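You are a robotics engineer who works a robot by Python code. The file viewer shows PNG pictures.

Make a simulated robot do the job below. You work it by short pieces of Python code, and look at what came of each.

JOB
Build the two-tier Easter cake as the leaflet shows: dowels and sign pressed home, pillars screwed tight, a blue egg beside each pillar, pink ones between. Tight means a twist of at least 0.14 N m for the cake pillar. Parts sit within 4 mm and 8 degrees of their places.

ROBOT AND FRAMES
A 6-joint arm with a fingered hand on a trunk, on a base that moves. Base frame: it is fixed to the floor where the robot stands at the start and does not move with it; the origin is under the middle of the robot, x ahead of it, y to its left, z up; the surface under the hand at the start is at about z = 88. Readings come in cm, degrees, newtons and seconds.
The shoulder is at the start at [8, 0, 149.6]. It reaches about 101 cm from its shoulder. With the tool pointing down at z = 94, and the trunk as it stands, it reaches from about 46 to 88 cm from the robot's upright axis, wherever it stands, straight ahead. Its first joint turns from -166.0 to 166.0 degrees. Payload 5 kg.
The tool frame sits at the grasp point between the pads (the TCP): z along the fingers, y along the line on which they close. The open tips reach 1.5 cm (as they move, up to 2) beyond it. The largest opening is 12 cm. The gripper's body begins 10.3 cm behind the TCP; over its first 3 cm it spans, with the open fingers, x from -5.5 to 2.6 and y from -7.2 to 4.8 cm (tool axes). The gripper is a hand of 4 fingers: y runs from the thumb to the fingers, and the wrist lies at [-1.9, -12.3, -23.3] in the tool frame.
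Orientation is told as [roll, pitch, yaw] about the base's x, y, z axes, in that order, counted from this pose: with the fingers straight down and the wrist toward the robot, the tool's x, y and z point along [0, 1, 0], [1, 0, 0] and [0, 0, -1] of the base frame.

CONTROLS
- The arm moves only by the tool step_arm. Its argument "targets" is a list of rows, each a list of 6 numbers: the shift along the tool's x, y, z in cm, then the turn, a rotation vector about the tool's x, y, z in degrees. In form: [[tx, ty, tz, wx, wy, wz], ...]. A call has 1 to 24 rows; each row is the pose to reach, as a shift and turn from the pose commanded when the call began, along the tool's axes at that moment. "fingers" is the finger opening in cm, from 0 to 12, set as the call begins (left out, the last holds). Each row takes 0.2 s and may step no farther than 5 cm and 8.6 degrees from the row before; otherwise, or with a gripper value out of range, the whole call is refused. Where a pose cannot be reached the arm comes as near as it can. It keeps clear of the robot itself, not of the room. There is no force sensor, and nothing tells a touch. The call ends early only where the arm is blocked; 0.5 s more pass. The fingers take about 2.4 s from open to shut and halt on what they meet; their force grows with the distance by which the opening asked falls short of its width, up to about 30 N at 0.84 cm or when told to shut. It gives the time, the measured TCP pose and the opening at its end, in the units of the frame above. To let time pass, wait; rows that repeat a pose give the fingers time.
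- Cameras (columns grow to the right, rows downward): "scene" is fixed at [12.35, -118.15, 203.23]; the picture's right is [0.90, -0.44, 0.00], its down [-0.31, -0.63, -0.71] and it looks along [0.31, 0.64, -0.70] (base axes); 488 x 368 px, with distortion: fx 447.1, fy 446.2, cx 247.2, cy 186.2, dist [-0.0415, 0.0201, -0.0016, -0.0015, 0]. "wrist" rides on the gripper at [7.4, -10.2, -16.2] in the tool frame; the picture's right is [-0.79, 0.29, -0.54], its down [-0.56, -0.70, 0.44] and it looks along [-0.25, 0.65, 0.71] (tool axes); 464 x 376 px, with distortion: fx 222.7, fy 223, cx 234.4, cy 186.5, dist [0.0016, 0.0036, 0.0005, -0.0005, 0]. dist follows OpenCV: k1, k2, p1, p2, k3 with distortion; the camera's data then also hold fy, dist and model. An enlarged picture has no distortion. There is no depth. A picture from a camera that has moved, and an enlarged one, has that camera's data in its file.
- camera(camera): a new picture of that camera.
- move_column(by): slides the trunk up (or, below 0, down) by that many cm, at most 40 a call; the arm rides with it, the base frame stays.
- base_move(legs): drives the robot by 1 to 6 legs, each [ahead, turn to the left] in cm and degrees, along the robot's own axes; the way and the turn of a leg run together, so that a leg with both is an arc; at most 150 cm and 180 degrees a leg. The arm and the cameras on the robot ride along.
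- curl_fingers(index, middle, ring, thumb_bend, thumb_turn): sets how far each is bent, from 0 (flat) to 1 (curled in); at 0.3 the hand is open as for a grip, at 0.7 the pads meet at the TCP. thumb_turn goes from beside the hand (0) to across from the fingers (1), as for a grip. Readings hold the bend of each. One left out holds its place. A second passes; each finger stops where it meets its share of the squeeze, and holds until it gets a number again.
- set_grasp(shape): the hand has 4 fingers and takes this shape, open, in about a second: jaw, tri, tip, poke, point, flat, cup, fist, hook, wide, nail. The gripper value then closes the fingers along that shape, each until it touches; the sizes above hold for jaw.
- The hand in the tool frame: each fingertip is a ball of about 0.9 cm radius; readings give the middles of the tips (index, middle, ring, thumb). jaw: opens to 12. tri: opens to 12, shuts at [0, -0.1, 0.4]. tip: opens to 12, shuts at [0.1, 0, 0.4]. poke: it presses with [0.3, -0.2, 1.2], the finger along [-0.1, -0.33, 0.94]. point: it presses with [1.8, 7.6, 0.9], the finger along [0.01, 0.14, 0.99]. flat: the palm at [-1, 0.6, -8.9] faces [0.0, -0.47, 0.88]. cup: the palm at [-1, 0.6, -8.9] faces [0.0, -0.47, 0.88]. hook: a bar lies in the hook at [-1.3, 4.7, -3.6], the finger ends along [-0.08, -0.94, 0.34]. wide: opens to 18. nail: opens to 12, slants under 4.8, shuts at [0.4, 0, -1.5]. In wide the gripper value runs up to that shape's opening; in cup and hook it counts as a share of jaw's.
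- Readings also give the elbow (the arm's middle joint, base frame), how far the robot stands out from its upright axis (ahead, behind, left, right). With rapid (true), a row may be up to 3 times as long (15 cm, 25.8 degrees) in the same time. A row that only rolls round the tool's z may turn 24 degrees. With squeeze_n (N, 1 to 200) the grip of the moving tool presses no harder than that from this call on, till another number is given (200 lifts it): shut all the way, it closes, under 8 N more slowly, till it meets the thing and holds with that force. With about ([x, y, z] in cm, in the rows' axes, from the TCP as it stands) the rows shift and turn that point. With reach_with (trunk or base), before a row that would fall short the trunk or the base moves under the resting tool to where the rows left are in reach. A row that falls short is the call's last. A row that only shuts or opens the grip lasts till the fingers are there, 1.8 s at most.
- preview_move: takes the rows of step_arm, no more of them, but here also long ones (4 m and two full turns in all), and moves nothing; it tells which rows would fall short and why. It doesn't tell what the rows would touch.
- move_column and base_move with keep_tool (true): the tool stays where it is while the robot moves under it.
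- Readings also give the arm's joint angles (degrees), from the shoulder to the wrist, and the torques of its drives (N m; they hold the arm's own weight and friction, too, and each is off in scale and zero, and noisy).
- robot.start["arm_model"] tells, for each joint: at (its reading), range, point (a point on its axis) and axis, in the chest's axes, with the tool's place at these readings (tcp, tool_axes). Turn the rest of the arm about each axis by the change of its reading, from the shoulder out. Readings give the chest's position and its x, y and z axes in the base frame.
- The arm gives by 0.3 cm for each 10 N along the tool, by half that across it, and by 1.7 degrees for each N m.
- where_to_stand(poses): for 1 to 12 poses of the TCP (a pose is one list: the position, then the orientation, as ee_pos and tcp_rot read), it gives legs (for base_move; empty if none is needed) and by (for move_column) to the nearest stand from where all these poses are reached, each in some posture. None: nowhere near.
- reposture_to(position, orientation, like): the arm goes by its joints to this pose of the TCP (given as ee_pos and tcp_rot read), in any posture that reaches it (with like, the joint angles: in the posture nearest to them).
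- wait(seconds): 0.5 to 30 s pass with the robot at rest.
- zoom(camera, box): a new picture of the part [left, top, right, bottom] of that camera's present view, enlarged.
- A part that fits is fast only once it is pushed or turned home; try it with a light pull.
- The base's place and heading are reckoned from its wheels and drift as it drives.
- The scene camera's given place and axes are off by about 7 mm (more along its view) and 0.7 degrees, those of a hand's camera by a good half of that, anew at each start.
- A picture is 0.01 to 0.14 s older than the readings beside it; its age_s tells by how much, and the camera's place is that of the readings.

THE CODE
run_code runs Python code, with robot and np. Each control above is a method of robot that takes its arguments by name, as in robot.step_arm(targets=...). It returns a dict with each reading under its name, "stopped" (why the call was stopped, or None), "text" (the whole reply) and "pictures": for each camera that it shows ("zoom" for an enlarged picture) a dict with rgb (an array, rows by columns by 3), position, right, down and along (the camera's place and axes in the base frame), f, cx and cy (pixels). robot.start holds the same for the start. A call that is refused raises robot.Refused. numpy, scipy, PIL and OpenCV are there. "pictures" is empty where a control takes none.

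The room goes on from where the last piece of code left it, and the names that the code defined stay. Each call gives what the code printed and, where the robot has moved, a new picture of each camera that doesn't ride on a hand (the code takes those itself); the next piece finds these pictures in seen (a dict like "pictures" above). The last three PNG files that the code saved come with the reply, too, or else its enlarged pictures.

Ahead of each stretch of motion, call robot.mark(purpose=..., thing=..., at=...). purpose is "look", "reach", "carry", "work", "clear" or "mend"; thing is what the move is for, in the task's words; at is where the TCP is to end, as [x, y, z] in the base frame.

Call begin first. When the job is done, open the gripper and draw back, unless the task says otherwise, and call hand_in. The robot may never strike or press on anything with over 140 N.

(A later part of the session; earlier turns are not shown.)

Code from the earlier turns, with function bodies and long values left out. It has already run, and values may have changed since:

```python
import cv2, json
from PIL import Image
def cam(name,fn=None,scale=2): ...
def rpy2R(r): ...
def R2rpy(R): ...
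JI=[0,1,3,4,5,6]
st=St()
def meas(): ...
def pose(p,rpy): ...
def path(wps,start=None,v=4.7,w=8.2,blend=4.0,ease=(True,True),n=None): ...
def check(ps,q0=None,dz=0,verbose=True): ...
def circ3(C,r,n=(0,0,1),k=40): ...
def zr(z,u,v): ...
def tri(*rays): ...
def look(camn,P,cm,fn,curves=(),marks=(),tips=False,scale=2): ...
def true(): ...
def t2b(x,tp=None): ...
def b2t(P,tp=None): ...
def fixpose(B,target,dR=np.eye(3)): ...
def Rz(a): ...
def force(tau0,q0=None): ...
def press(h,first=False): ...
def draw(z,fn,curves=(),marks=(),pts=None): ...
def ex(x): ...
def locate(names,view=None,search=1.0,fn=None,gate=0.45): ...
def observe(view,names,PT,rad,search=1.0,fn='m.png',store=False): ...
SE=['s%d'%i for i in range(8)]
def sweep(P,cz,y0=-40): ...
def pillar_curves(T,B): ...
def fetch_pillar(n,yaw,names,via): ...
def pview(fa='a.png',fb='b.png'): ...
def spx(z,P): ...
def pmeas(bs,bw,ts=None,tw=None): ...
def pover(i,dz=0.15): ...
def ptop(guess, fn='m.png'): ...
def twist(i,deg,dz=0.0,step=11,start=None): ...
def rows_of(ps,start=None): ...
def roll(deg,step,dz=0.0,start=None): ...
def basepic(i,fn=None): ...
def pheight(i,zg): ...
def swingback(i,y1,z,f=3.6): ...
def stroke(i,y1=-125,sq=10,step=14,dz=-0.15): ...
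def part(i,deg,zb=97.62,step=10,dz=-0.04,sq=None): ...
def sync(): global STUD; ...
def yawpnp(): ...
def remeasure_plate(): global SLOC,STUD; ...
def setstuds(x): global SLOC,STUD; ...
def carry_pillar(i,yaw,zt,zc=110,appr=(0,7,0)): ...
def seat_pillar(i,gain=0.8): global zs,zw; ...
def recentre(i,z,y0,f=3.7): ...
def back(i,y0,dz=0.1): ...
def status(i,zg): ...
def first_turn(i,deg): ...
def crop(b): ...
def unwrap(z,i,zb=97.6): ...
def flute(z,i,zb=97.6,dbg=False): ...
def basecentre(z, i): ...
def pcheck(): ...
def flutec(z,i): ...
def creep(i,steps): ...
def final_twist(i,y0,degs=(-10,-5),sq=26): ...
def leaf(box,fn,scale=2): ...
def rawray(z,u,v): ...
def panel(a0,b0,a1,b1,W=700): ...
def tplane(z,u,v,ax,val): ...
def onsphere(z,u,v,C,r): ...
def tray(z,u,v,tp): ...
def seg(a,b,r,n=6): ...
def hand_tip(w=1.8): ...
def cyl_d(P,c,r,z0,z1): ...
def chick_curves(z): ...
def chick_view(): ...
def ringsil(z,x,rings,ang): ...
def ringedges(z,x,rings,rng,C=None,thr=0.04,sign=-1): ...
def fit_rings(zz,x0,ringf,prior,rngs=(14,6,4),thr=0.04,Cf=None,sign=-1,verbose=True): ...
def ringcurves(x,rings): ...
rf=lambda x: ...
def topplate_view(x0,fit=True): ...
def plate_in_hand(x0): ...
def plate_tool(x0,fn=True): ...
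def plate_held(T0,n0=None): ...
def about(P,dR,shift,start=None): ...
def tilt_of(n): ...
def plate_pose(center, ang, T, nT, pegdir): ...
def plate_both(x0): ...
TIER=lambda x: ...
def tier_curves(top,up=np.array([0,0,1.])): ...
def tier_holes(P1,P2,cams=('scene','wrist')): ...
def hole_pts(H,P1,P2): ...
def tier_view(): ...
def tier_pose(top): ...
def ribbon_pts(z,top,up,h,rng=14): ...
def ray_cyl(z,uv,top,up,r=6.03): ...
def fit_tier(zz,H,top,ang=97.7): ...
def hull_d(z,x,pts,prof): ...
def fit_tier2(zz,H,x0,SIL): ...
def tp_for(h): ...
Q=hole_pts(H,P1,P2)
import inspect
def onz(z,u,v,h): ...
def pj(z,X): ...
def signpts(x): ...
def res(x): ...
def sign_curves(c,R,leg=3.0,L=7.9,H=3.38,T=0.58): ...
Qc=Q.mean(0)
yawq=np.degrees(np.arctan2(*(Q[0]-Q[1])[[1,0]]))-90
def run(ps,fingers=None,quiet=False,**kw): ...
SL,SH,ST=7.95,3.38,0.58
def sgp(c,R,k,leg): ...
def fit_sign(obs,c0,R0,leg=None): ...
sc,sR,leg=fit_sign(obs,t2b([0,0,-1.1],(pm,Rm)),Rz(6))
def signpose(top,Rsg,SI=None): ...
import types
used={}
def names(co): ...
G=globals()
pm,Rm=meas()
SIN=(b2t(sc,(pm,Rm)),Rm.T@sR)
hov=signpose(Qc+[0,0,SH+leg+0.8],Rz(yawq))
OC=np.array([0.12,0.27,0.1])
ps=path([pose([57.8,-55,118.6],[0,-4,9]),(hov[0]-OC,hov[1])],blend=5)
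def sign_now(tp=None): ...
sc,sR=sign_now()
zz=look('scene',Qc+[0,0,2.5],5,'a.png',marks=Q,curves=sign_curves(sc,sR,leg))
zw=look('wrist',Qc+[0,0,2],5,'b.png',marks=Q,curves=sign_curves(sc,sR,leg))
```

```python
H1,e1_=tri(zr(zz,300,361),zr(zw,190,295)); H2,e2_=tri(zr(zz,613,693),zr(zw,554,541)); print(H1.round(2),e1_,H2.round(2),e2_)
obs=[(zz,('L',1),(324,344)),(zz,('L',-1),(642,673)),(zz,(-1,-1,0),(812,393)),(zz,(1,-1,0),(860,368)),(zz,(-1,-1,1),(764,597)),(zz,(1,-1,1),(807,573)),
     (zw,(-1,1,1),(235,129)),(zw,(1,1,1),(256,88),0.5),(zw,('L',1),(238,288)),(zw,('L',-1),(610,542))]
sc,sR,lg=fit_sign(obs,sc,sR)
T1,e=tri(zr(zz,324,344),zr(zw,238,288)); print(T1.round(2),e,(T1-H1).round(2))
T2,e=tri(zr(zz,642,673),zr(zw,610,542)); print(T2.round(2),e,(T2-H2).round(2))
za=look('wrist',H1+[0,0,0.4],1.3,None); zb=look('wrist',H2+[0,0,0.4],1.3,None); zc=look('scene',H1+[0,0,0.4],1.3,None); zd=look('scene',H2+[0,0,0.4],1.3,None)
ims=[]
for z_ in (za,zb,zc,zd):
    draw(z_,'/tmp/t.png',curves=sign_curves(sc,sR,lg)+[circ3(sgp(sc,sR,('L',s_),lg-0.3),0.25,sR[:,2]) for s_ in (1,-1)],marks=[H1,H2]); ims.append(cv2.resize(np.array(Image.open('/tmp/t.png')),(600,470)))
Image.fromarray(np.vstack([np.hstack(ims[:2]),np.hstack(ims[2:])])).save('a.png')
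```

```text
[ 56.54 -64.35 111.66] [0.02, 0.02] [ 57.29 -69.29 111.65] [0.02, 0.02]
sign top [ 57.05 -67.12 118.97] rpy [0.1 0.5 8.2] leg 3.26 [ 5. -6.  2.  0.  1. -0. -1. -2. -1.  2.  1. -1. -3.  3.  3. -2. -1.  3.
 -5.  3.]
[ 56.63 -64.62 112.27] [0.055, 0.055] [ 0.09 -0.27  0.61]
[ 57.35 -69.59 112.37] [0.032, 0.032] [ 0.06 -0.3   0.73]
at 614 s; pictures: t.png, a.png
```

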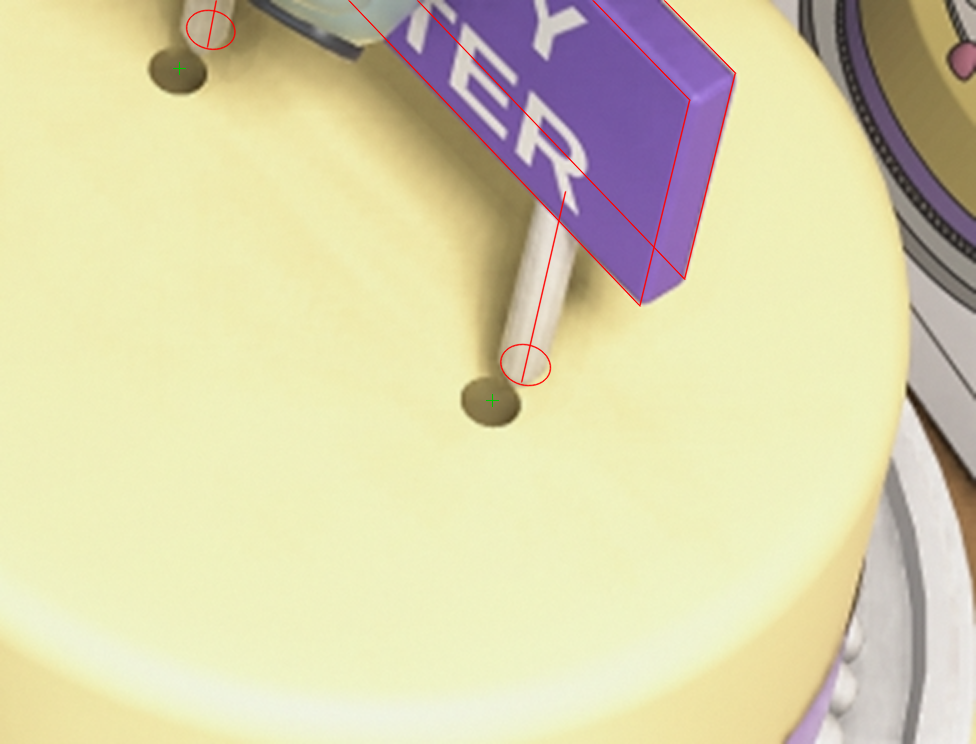

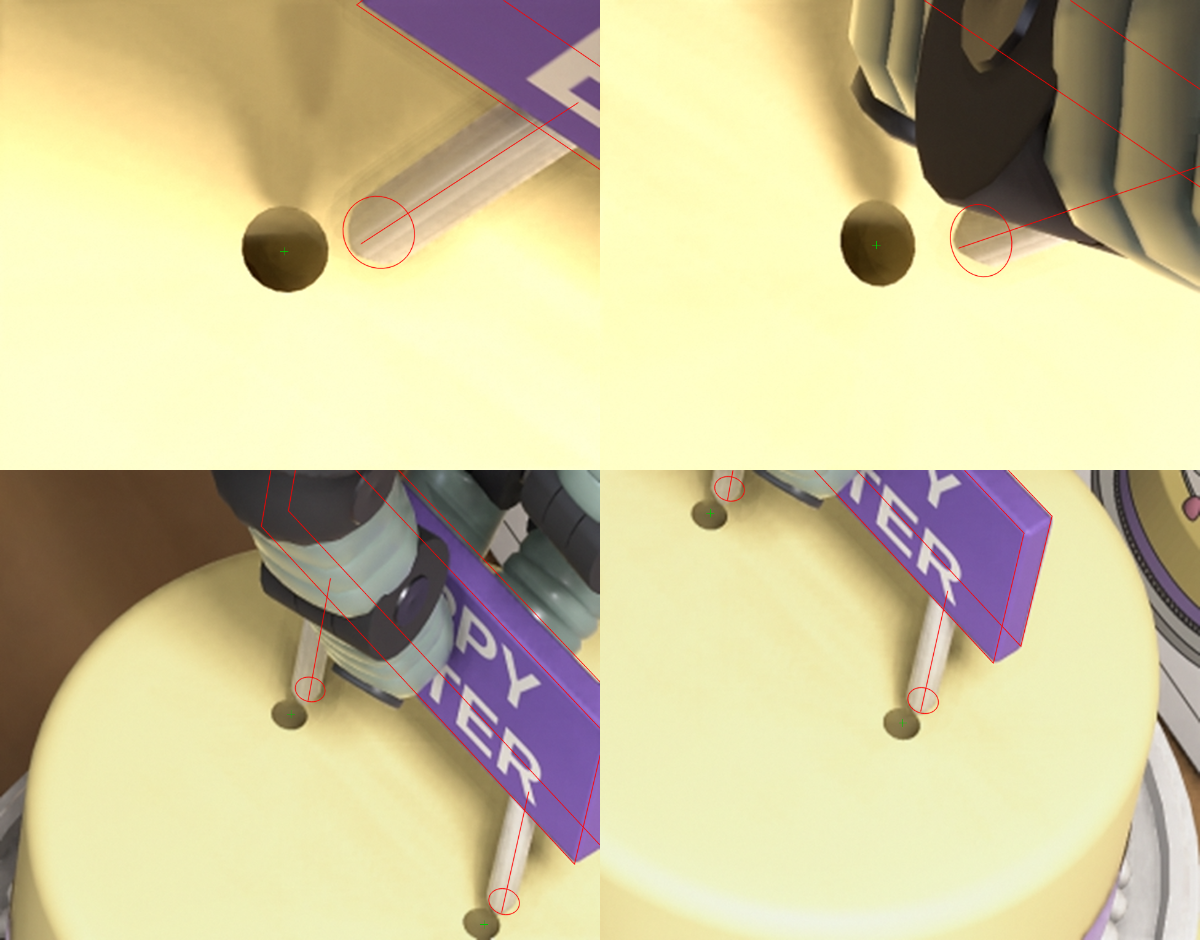

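```python
leg=3.26
Hc=(H1+H2)/2; yawq=np.degrees(np.arctan2(*(H1-H2)[[1,0]]))-90
SIN=(b2t(sc,true()),true()[1].T@sR)
Bm=(sgp(sc,sR,('L',1),leg)+sgp(sc,sR,('L',-1),leg))/2; print(Bm,Hc,yawq)
dR=Rz(yawq)@sR.T
tg=fixpose(Bm,Hc+[0,0,0.15],dR)
run(path([tg],v=0.4)+[tg])
def sview(fn='a.png'):
    locate(SE); sc,sR=sign_now(); print('pred tips-holes',(sgp(sc,sR,('L',1),leg)-H1).round(2),(sgp(sc,sR,('L',-1),leg)-H2).round(2))
    Z=[look('wrist',H1+[0,0,0.4],1.3,None),look('wrist',H2+[0,0,0.4],1.3,None),look('scene',H1+[0,0,0.4],1.3,None),look('scene',H2+[0,0,0.4],1.3,None)]; ims=[]
    for z_,H in zip(Z,(H1,H2,H1,H2)):
        draw(z_,'/tmp/t.jpg',curves=sign_curves(sc,sR,leg),marks=[H1,H2]); im=np.array(Image.open('/tmp/t.jpg'))
        if z_ is Z[2] or z_ is Z[3]:
            h,w_=im.shape[:2]; im=im[h//4:3*h//4,w_//4:3*w_//4]
        ims.append(cv2.resize(im,(600,470)))
    Image.fromarray(np.vstack([np.hstack(ims[:2]),np.hstack(ims[2:])])).save(fn); return Z
Z=sview()
```

```text
[ 56.99097465 -67.1094812  112.32725049] [ 56.91628882 -66.82156691 111.6560841 ] 8.56719316954522
t 614.6 pos [57.31, -66.76, 117.21] rot [-0.9, 0.1, 12.4] w 0.42 | err [ 0.5   0.06 -0.1 ] [-0.1   0.22  0.07]
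   tips [[0.99, 0.9, 0.42], [-1.22, 0.78, 0.32], [-3.35, -0.43, -7.81], [-0.02, -1.09, 0.33]] q [52.7, 46.7, 0.0, 77.8, 33.9, -103.9, -51.6] tau [-0.52, 28.57, 2.49, 7.33, 1.21, 0.71, 0.28]
pnp [-0.03 -0.1  -0.01  0.05 -0.02  0.04] {'s0': 0.5, 's5': 0.1, 's6': 0.1, 's7': 0.4}
true-meas [-0.01 -0.   -0.  ] true-cmd [ 0.48  0.06 -0.1 ] [-0.1   0.24  0.08]
pred tips-holes [ 0.11 -0.08  0.09] [ 0.12 -0.09  0.12]
at 615 s; pictures: scene, a.png
```

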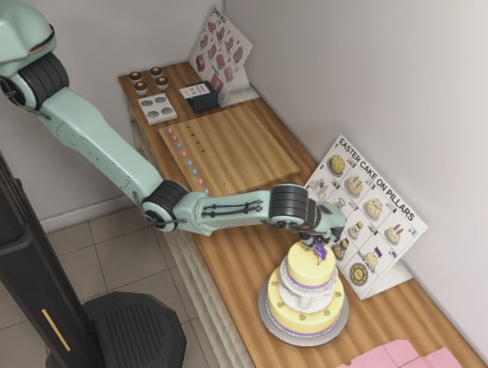

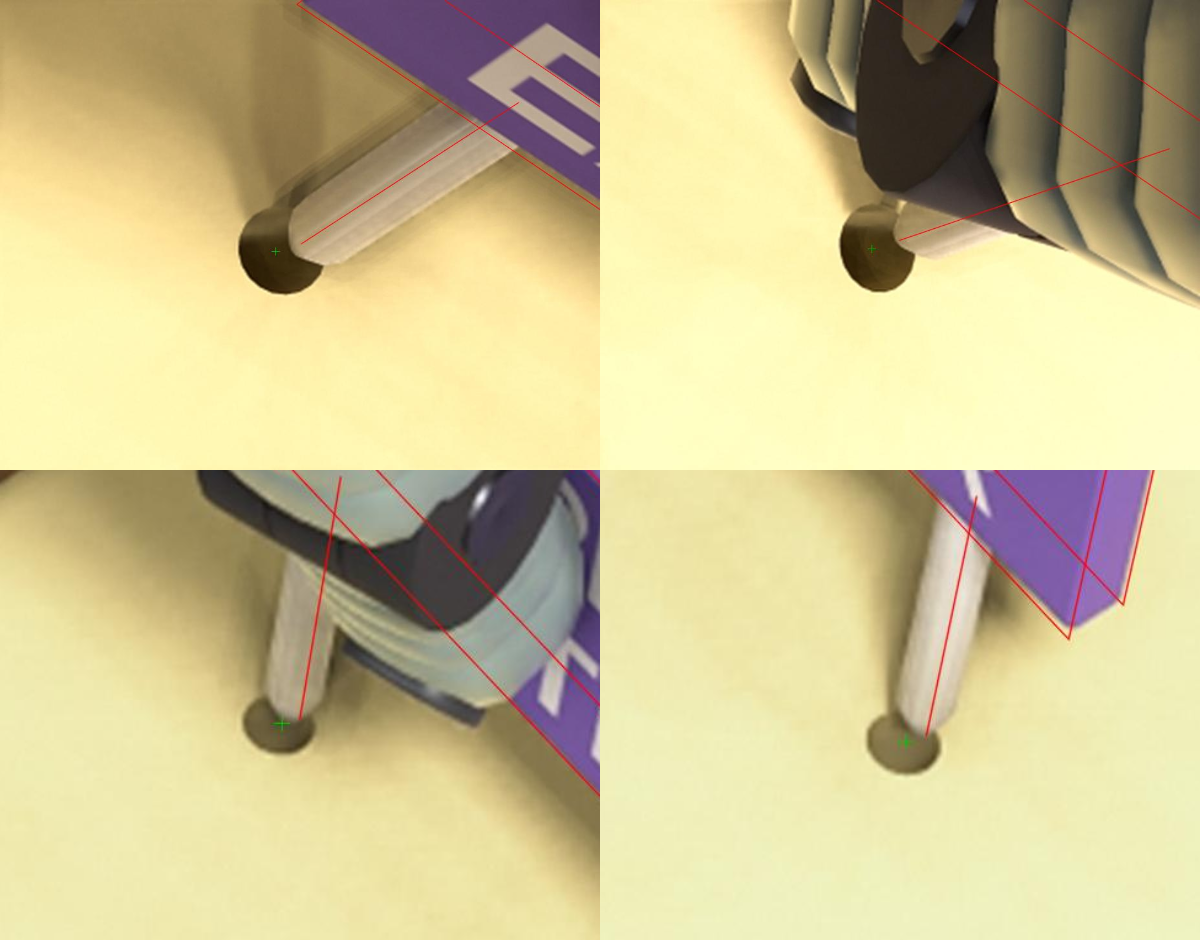

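```python
tau0=np.array(st.last['joint torques'])[JI]
pa=(st.cmd[0]+[-0.11,0.06,-0.08],st.cmd[1]); pb=(pa[0]+[0,0,-0.3],pa[1]); pc=(pa[0]+[0,0,-0.65],pa[1])
run([pa,pb,pc,pc]); print(force(tau0))
Z=sview()
```

```text
t 615.6 pos [57.04, -66.86, 116.48] rot [-0.9, 0.1, 12.4] w 0.4 | err [ 0.34 -0.1  -0.1 ] [-0.1   0.22  0.07]
   tips [[0.99, 0.9, 0.42], [-1.22, 0.78, 0.32], [-3.35, -0.43, -7.81], [-0.02, -1.09, 0.33]] q [52.9, 45.9, 0.0, 77.8, 34.0, -103.4, -52.1] tau [-0.35, 28.37, 1.13, 7.58, 1.04, 0.58, 0.1]
[0.6 0.6 0.4]
pnp [-0.    0.06 -0.02 -0.03 -0.01  0.  ] {'s0': 0.4, 's5': 0.2, 's6': 0.1, 's7': 0.6}
true-meas [ 0.03  0.14 -0.04] true-cmd [ 0.36  0.04 -0.15] [0.02 0.17 0.14]
pred tips-holes [-0.11 -0.03 -0.68] [-0.1  -0.04 -0.66]
at 616 s; pictures: scene, a.png
```

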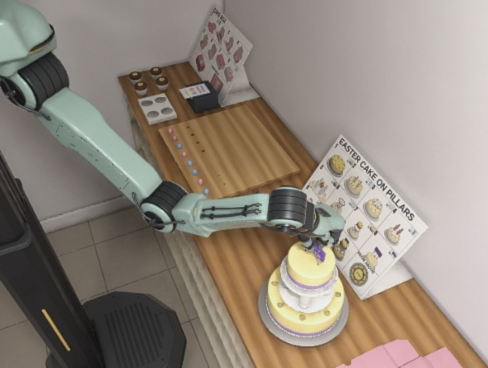

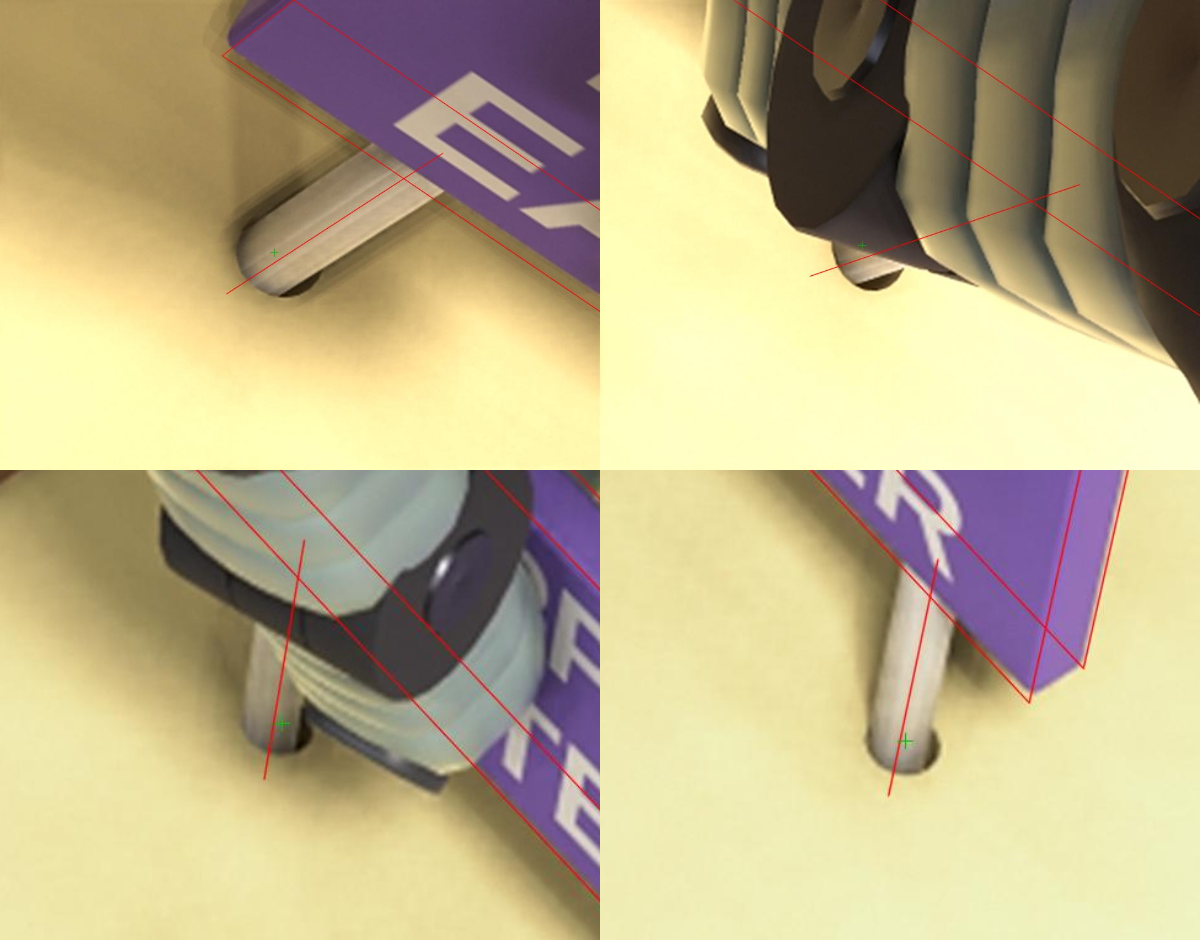

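```python
robot.mark(purpose='work',thing='sign',at=[57.05,-66.8,115.2])
pa=(st.cmd[0]+[0.04,0.0,-0.3],st.cmd[1]); pb=(pa[0]+[0,0,-0.35],pa[1]); pc=(pa[0]+[0,0,-0.7],pa[1])
run([pa,pb,pc,pc],fingers=0,squeeze_n=24); print(force(tau0))
Z=sview()
```

```text
t 616.6 pos [57.16, -66.73, 115.72] rot [-1.0, -0.1, 12.4] w 0.2 | err [0.42 0.03 0.14] [-0.16  0.    0.07]
   tips [[1.08, 0.81, 0.4], [-1.26, 0.7, 0.33], [-3.35, -0.43, -7.81], [-0.02, -1.09, 0.33]] q [52.8, 45.5, 0.0, 77.4, 33.8, -102.4, -52.6] tau [-1.47, 21.85, 1.75, 5.61, 0.59, 0.06, 0.16]
[-0.4 -0.9  8.4]
pnp [ 0.03 -0.01  0.04  0.05  0.   -0.04] {'s0': 0.3, 's5': 0.1, 's6': 0.0, 's7': 0.4}
true-meas [ 0.01 -0.02  0.12] true-cmd [0.43 0.01 0.25] [-0.19  0.04  0.04]
pred tips-holes [ 0.01 -0.08 -1.29] [ 0.02 -0.09 -1.25]
at 617 s; pictures: scene, a.png
```

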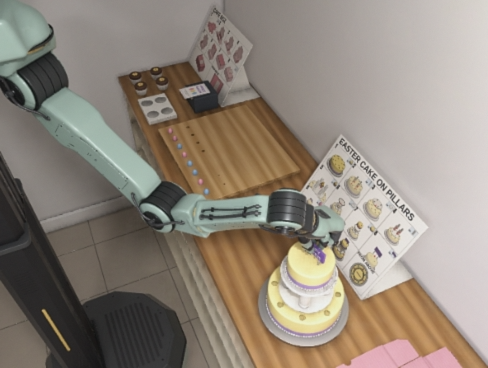

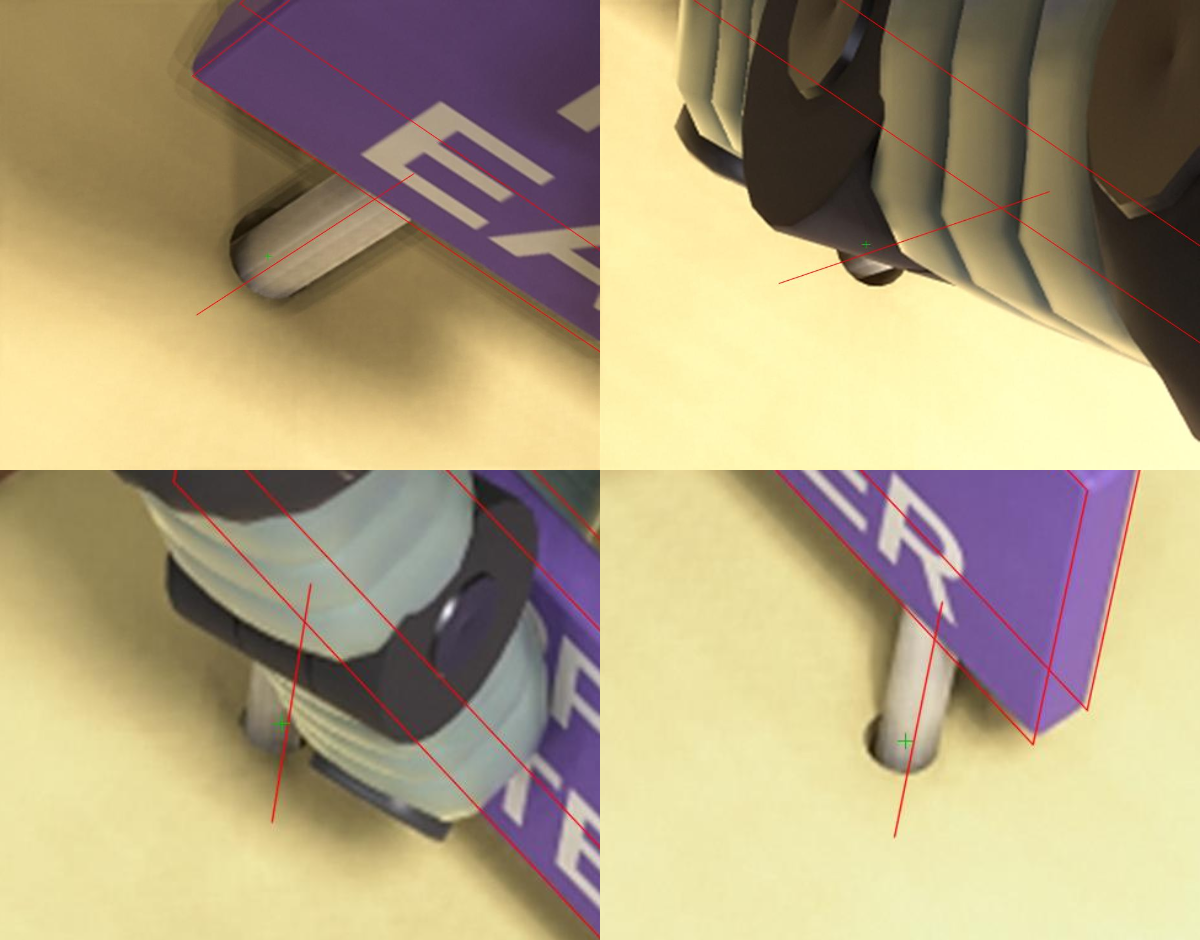

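```python
pa=(st.cmd[0]+[0.0,0.02,-0.25],st.cmd[1]); pb=(pa[0]+[0,0,-0.25],pa[1])
run([pa,pb,pb]); print(force(tau0))
Z=sview()
sc,sR=sign_now()
zz=look('scene',Qc+[0,0,2.5],5,'b.png',marks=[H1,H2],curves=sign_curves(sc,sR,leg))
```

```text
t 617.3 pos [57.12, -66.68, 115.68] rot [-1.4, -0.3, 12.5] w 0.21 | err [0.38 0.06 0.6 ] [-0.5  -0.28  0.17]
   tips [[1.08, 0.81, 0.4], [-1.26, 0.7, 0.33], [-3.35, -0.43, -7.81], [-0.02, -1.09, 0.33]] q [52.8, 45.3, 0.0, 77.7, 33.9, -102.2, -52.8] tau [-0.8, 16.82, 2.1, 2.47, 0.14, -0.91, 0.06]
[ 1.1 -2.1 15.3]
pnp [-0.03 -0.05 -0.01  0.06 -0.05 -0.03] {'s0': 0.4, 's5': 0.2, 's6': 0.2, 's7': 0.2}
true-meas [-0.02 -0.03  0.11] true-cmd [0.36 0.03 0.71] [-0.39 -0.31  0.01]
pred tips-holes [-0.02 -0.06 -1.35] [-0.02 -0.07 -1.29]
at 617 s; pictures: scene, a.png, b.png
```

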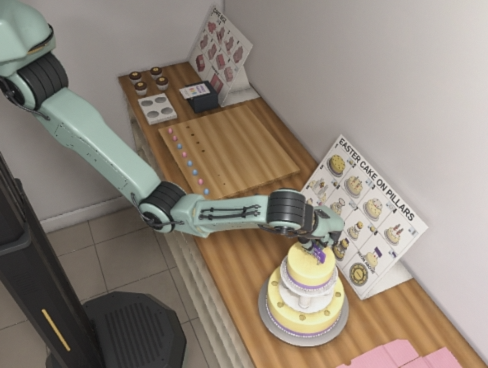

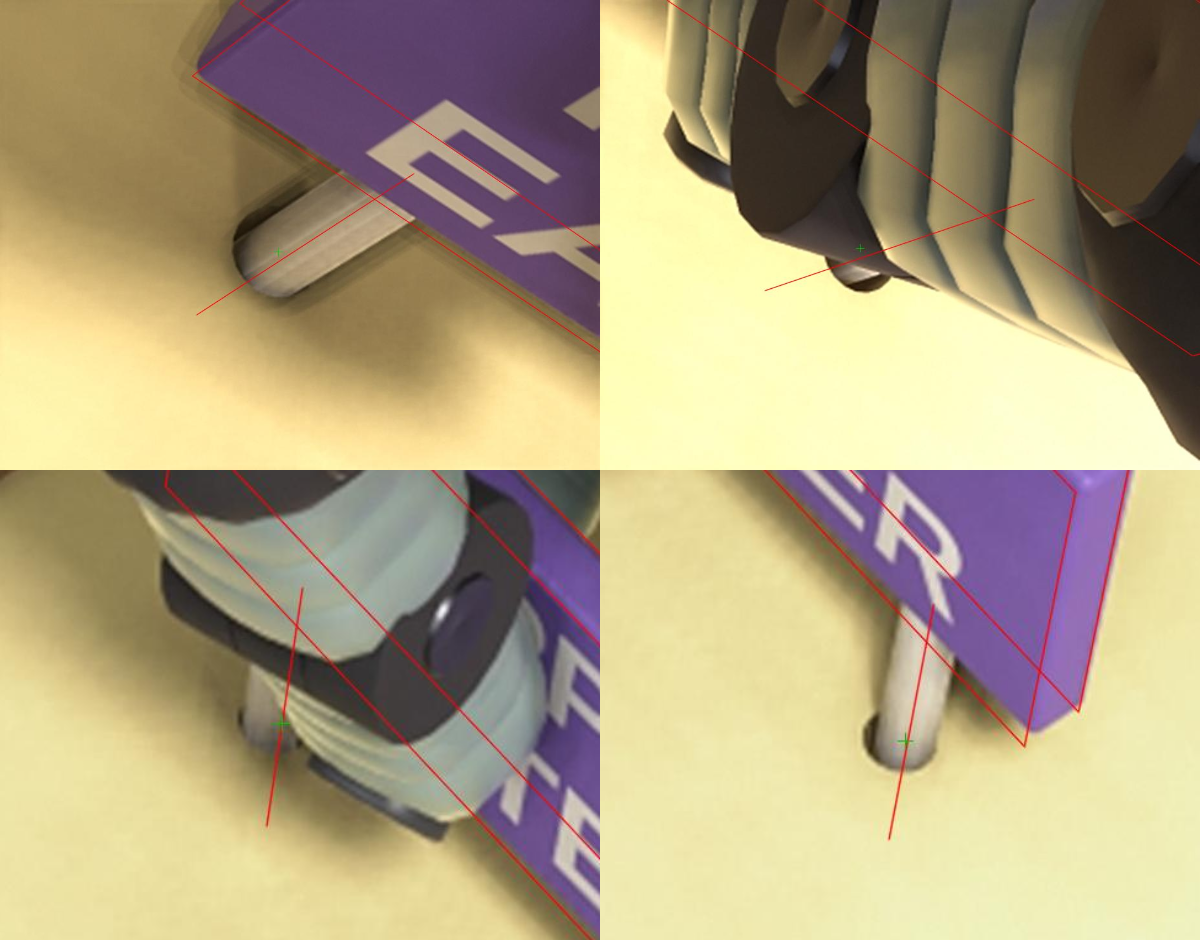

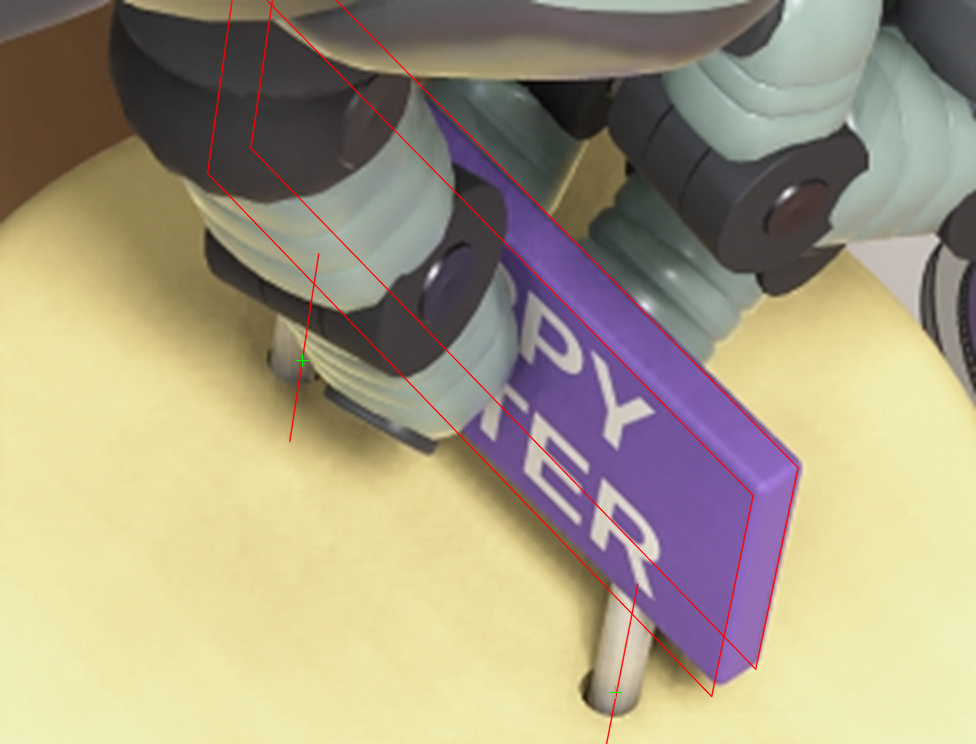

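```python
Image.fromarray(panel(0.52,0.68,0.72,0.90,W=800)).save('a.png')
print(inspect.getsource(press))
w=cam('wrist','b.png')
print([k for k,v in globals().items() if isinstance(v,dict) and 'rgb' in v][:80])
```

```text
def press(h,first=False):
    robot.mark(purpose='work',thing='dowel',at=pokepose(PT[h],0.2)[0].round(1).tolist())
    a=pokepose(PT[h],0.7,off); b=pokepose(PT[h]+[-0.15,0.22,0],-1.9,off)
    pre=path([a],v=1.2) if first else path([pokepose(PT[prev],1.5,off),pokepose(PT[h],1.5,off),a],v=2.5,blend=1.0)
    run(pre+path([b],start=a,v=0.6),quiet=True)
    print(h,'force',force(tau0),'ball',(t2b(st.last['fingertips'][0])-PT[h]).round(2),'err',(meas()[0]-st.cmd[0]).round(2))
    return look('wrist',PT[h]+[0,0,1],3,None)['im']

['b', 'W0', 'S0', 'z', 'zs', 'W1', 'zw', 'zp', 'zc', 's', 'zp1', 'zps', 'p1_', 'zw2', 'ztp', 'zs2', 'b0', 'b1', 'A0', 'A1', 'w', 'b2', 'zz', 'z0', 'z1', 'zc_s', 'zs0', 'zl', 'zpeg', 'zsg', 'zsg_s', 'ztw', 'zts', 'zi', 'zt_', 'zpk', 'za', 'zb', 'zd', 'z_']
at 617 s; pictures: a.png, b.png
```

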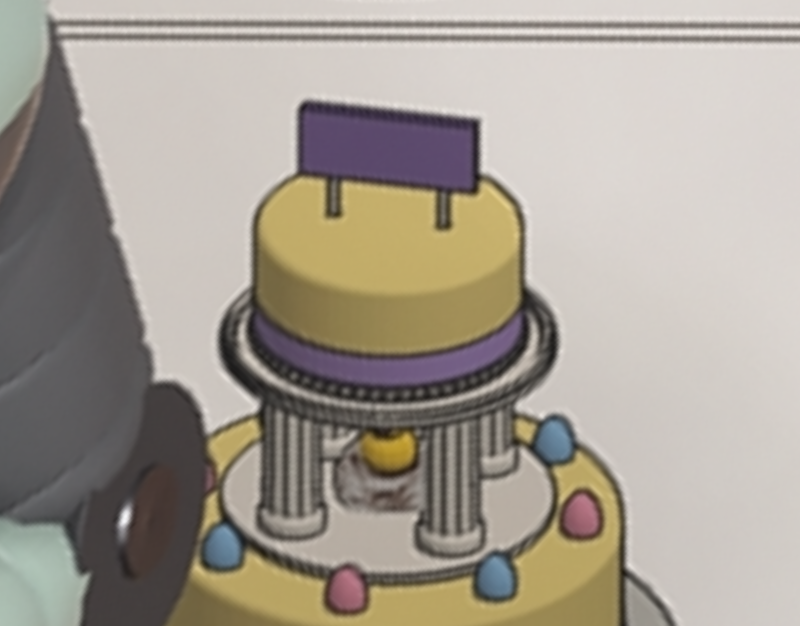

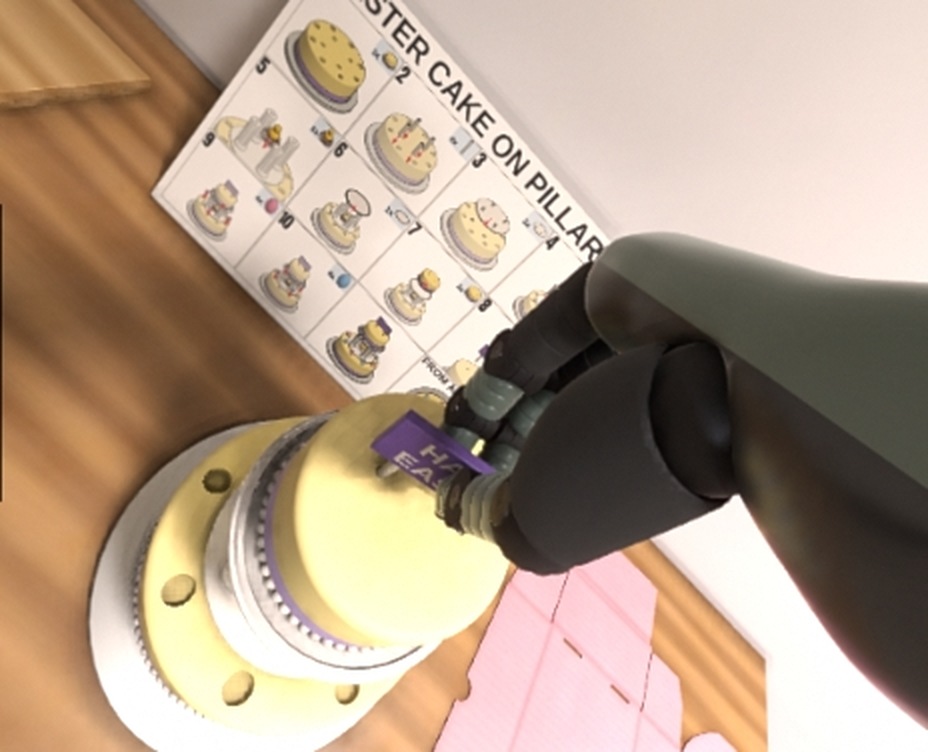

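```python
Zb=Z
pa=(st.cmd[0]+[0.0,0.0,-0.35],st.cmd[1]); pb=(pa[0]+[0,0,-0.35],pa[1])
run([pa,pb,pb],fingers=0,squeeze_n=28); print(force(tau0))
Z=sview()
```

```text
t 618.0 pos [57.07, -66.8, 115.66] rot [-1.7, -0.5, 12.4] w 0.22 | err [ 0.33 -0.06  1.28] [-0.75 -0.54  0.07]
   tips [[1.08, 0.81, 0.4], [-0.95, 0.77, 0.45], [-3.35, -0.43, -7.81], [0.11, -1.08, 0.2]] q [52.9, 45.2, 0.0, 77.4, 33.9, -101.7, -53.1] tau [-0.32, 8.81, 1.15, -1.96, -1.15, -1.45, -0.07]
[ 0.4 -1.2 27.7]
pnp [ 0.06 -0.04 -0.04  0.03  0.01 -0.03] {'s0': 0.5, 's5': 0.1, 's6': 0.1, 's7': 0.3}
true-meas [0.03 0.02 0.05] true-cmd [ 0.35 -0.03  1.33] [-0.57 -0.6   0.01]
pred tips-holes [-0.   -0.14 -1.43] [ 0.   -0.15 -1.35]
at 618 s; pictures: scene, a.png
```

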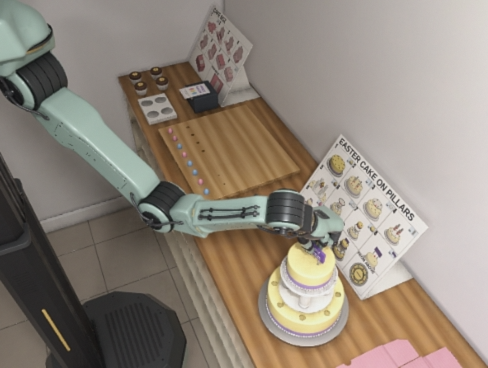

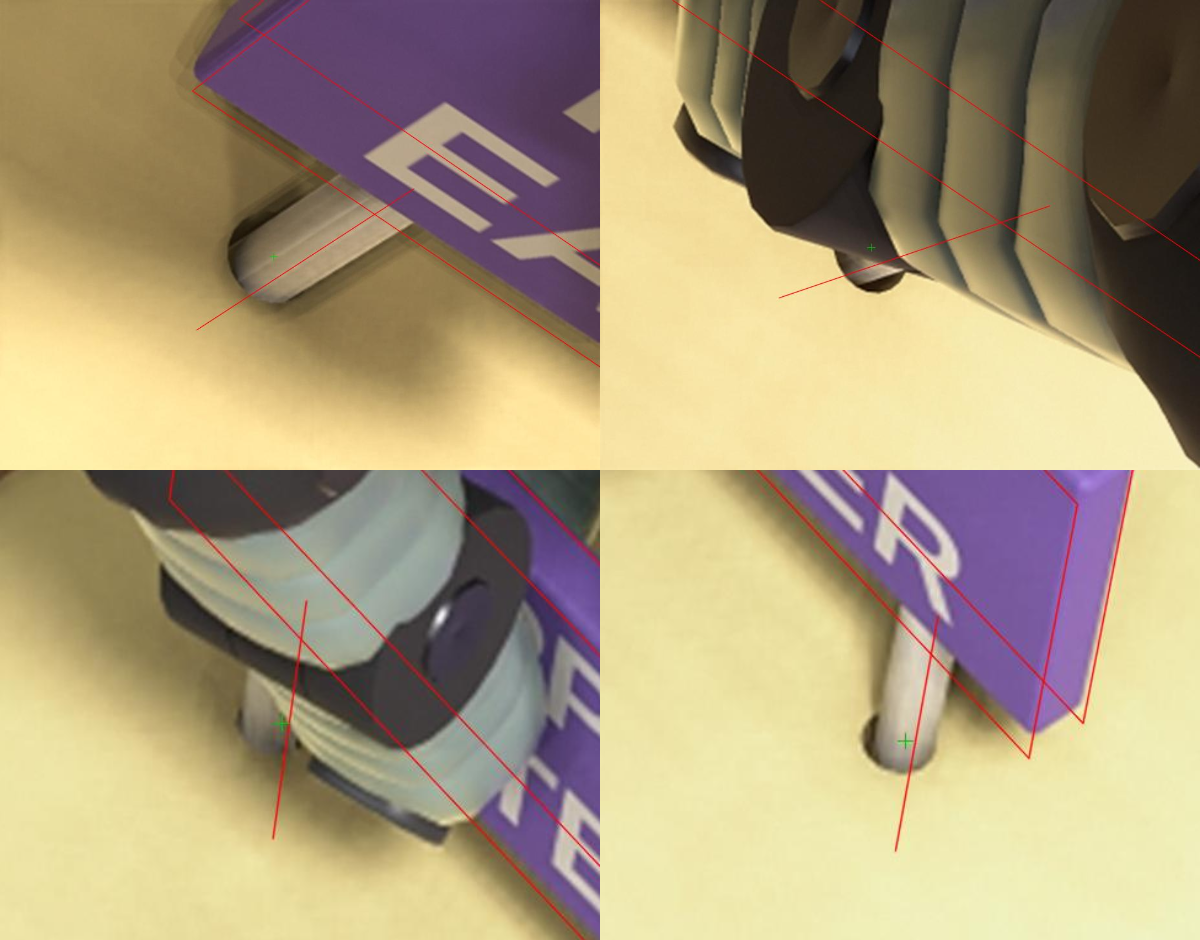

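```python
pa=(st.cmd[0]+[0.0,0.0,0.7],st.cmd[1]); pb=(pa[0]+[0,0,0.6],pa[1]); pc=(pa[0]+[0,0,0.95],pa[1])
run([pa,pb,pc,pc],fingers=0,squeeze_n=14); print(force(tau0))
Z=sview()
zz=look('scene',Qc+[0,0,-2],8,'b.png',marks=[H1,H2])
```

```text
t 619.1 pos [57.19, -66.8, 115.85] rot [-0.8, 0.0, 12.6] w 0.12 | err [ 0.45 -0.06 -0.18] [0.02 0.14 0.27]
   tips [[1.2, 0.69, 0.58], [-1.23, 0.72, 0.54], [-3.35, -0.43, -7.81], [0.04, -1.25, 0.3]] q [52.9, 45.6, 0.0, 77.5, 33.9, -102.8, -52.5] tau [0.16, 25.65, 1.92, 6.81, 0.9, 0.25, 0.21]
[ 1.3 -0.2  2.8]
pnp [-0.08 -0.05  0.08  0.03 -0.01  0.08] {'s0': 0.2, 's5': 0.4, 's6': 0.2, 's7': 0.6}
true-meas [-0.09  0.09  0.06] true-cmd [ 0.36  0.03 -0.12] [-0.13  0.11  0.14]
pred tips-holes [-0.07 -0.04 -1.21] [-0.06 -0.05 -1.18]
at 619 s; pictures: scene, a.png, b.png
```

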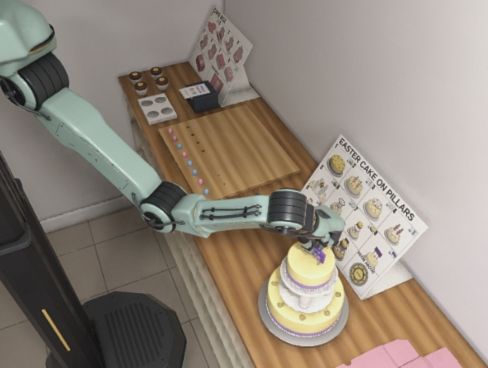

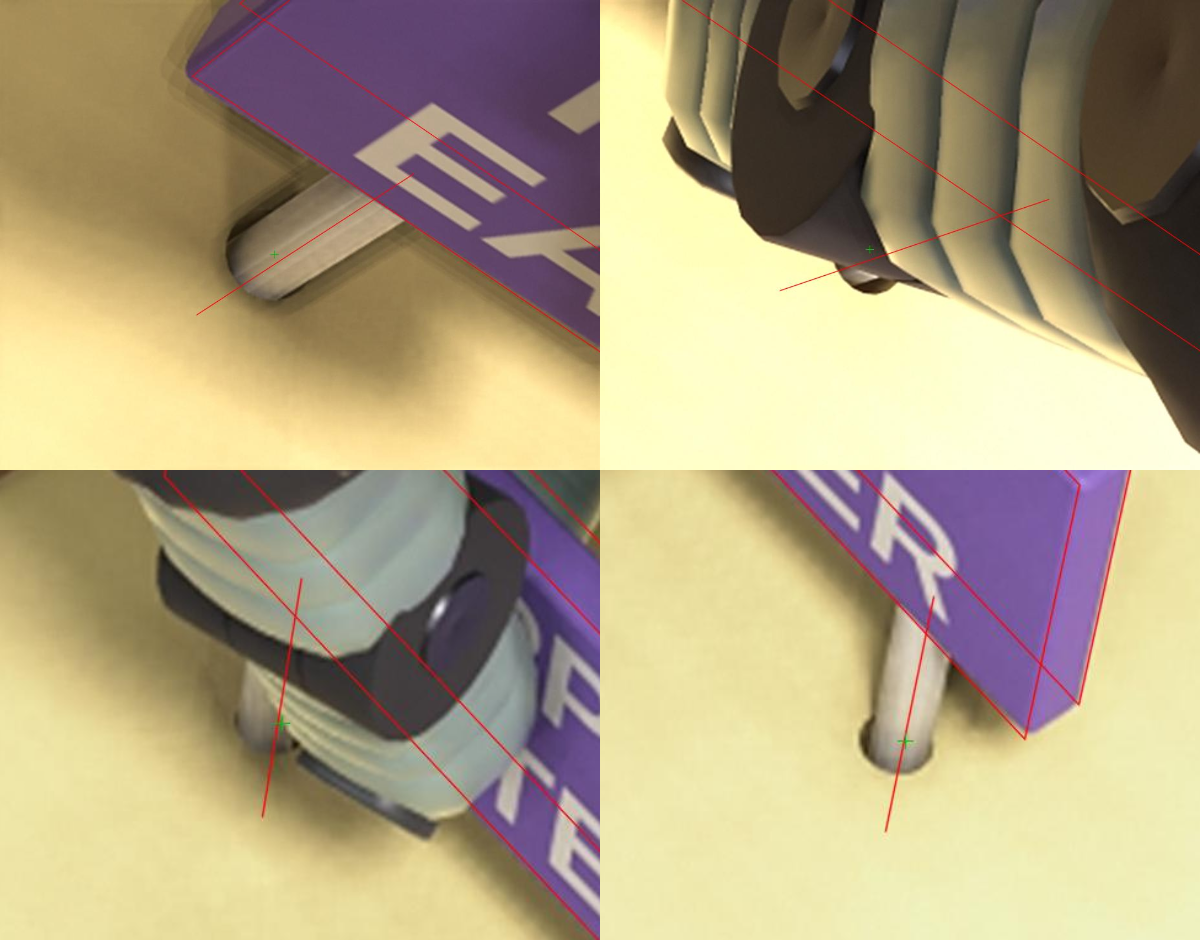

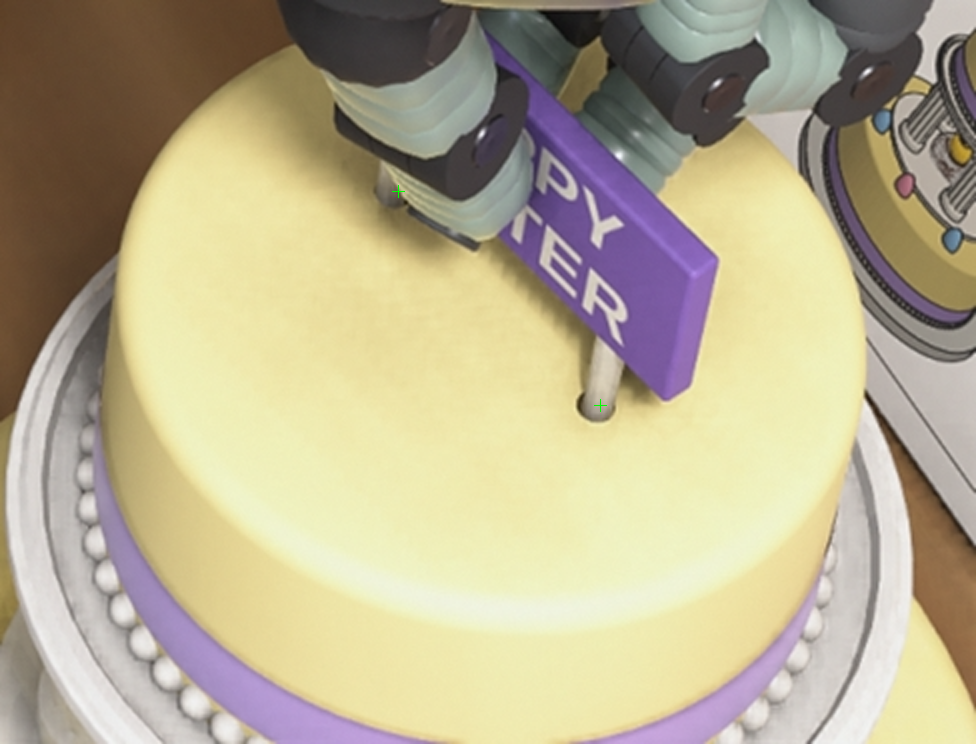

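```python
Za=Z; zz0=zz
pa=(st.cmd[0]+[0.0,0.0,0.32],st.cmd[1])
run([pa,pa]); print(force(tau0))
Z=sview()
zz=look('scene',Qc+[0,0,-2],8,'b.png',marks=[H1,H2])
```

```text
t 619.6 pos [57.21, -66.82, 115.88] rot [-0.7, 0.1, 12.5] w 0.17 | err [ 0.47 -0.08 -0.47] [0.09 0.26 0.17]
   tips [[1.2, 0.69, 0.58], [-1.23, 0.72, 0.54], [-3.35, -0.43, -7.81], [0.04, -1.25, 0.3]] q [52.9, 45.7, 0.0, 77.5, 33.9, -103.0, -52.4] tau [0.54, 29.01, 2.33, 8.62, 1.23, 0.77, 0.2]
[ 1.1  0.8 -2. ]
pnp [-0.05 -0.06  0.07  0.11 -0.05 -0.04] {'s0': 0.5, 's5': 0.3, 's6': 0.1, 's7': 0.5}
true-meas [-0.11  0.09  0.05] true-cmd [ 0.36  0.02 -0.42] [-0.03  0.22  0.07]
pred tips-holes [-0.08 -0.04 -1.18] [-0.07 -0.05 -1.16]
at 620 s; pictures: scene, a.png, b.png
```

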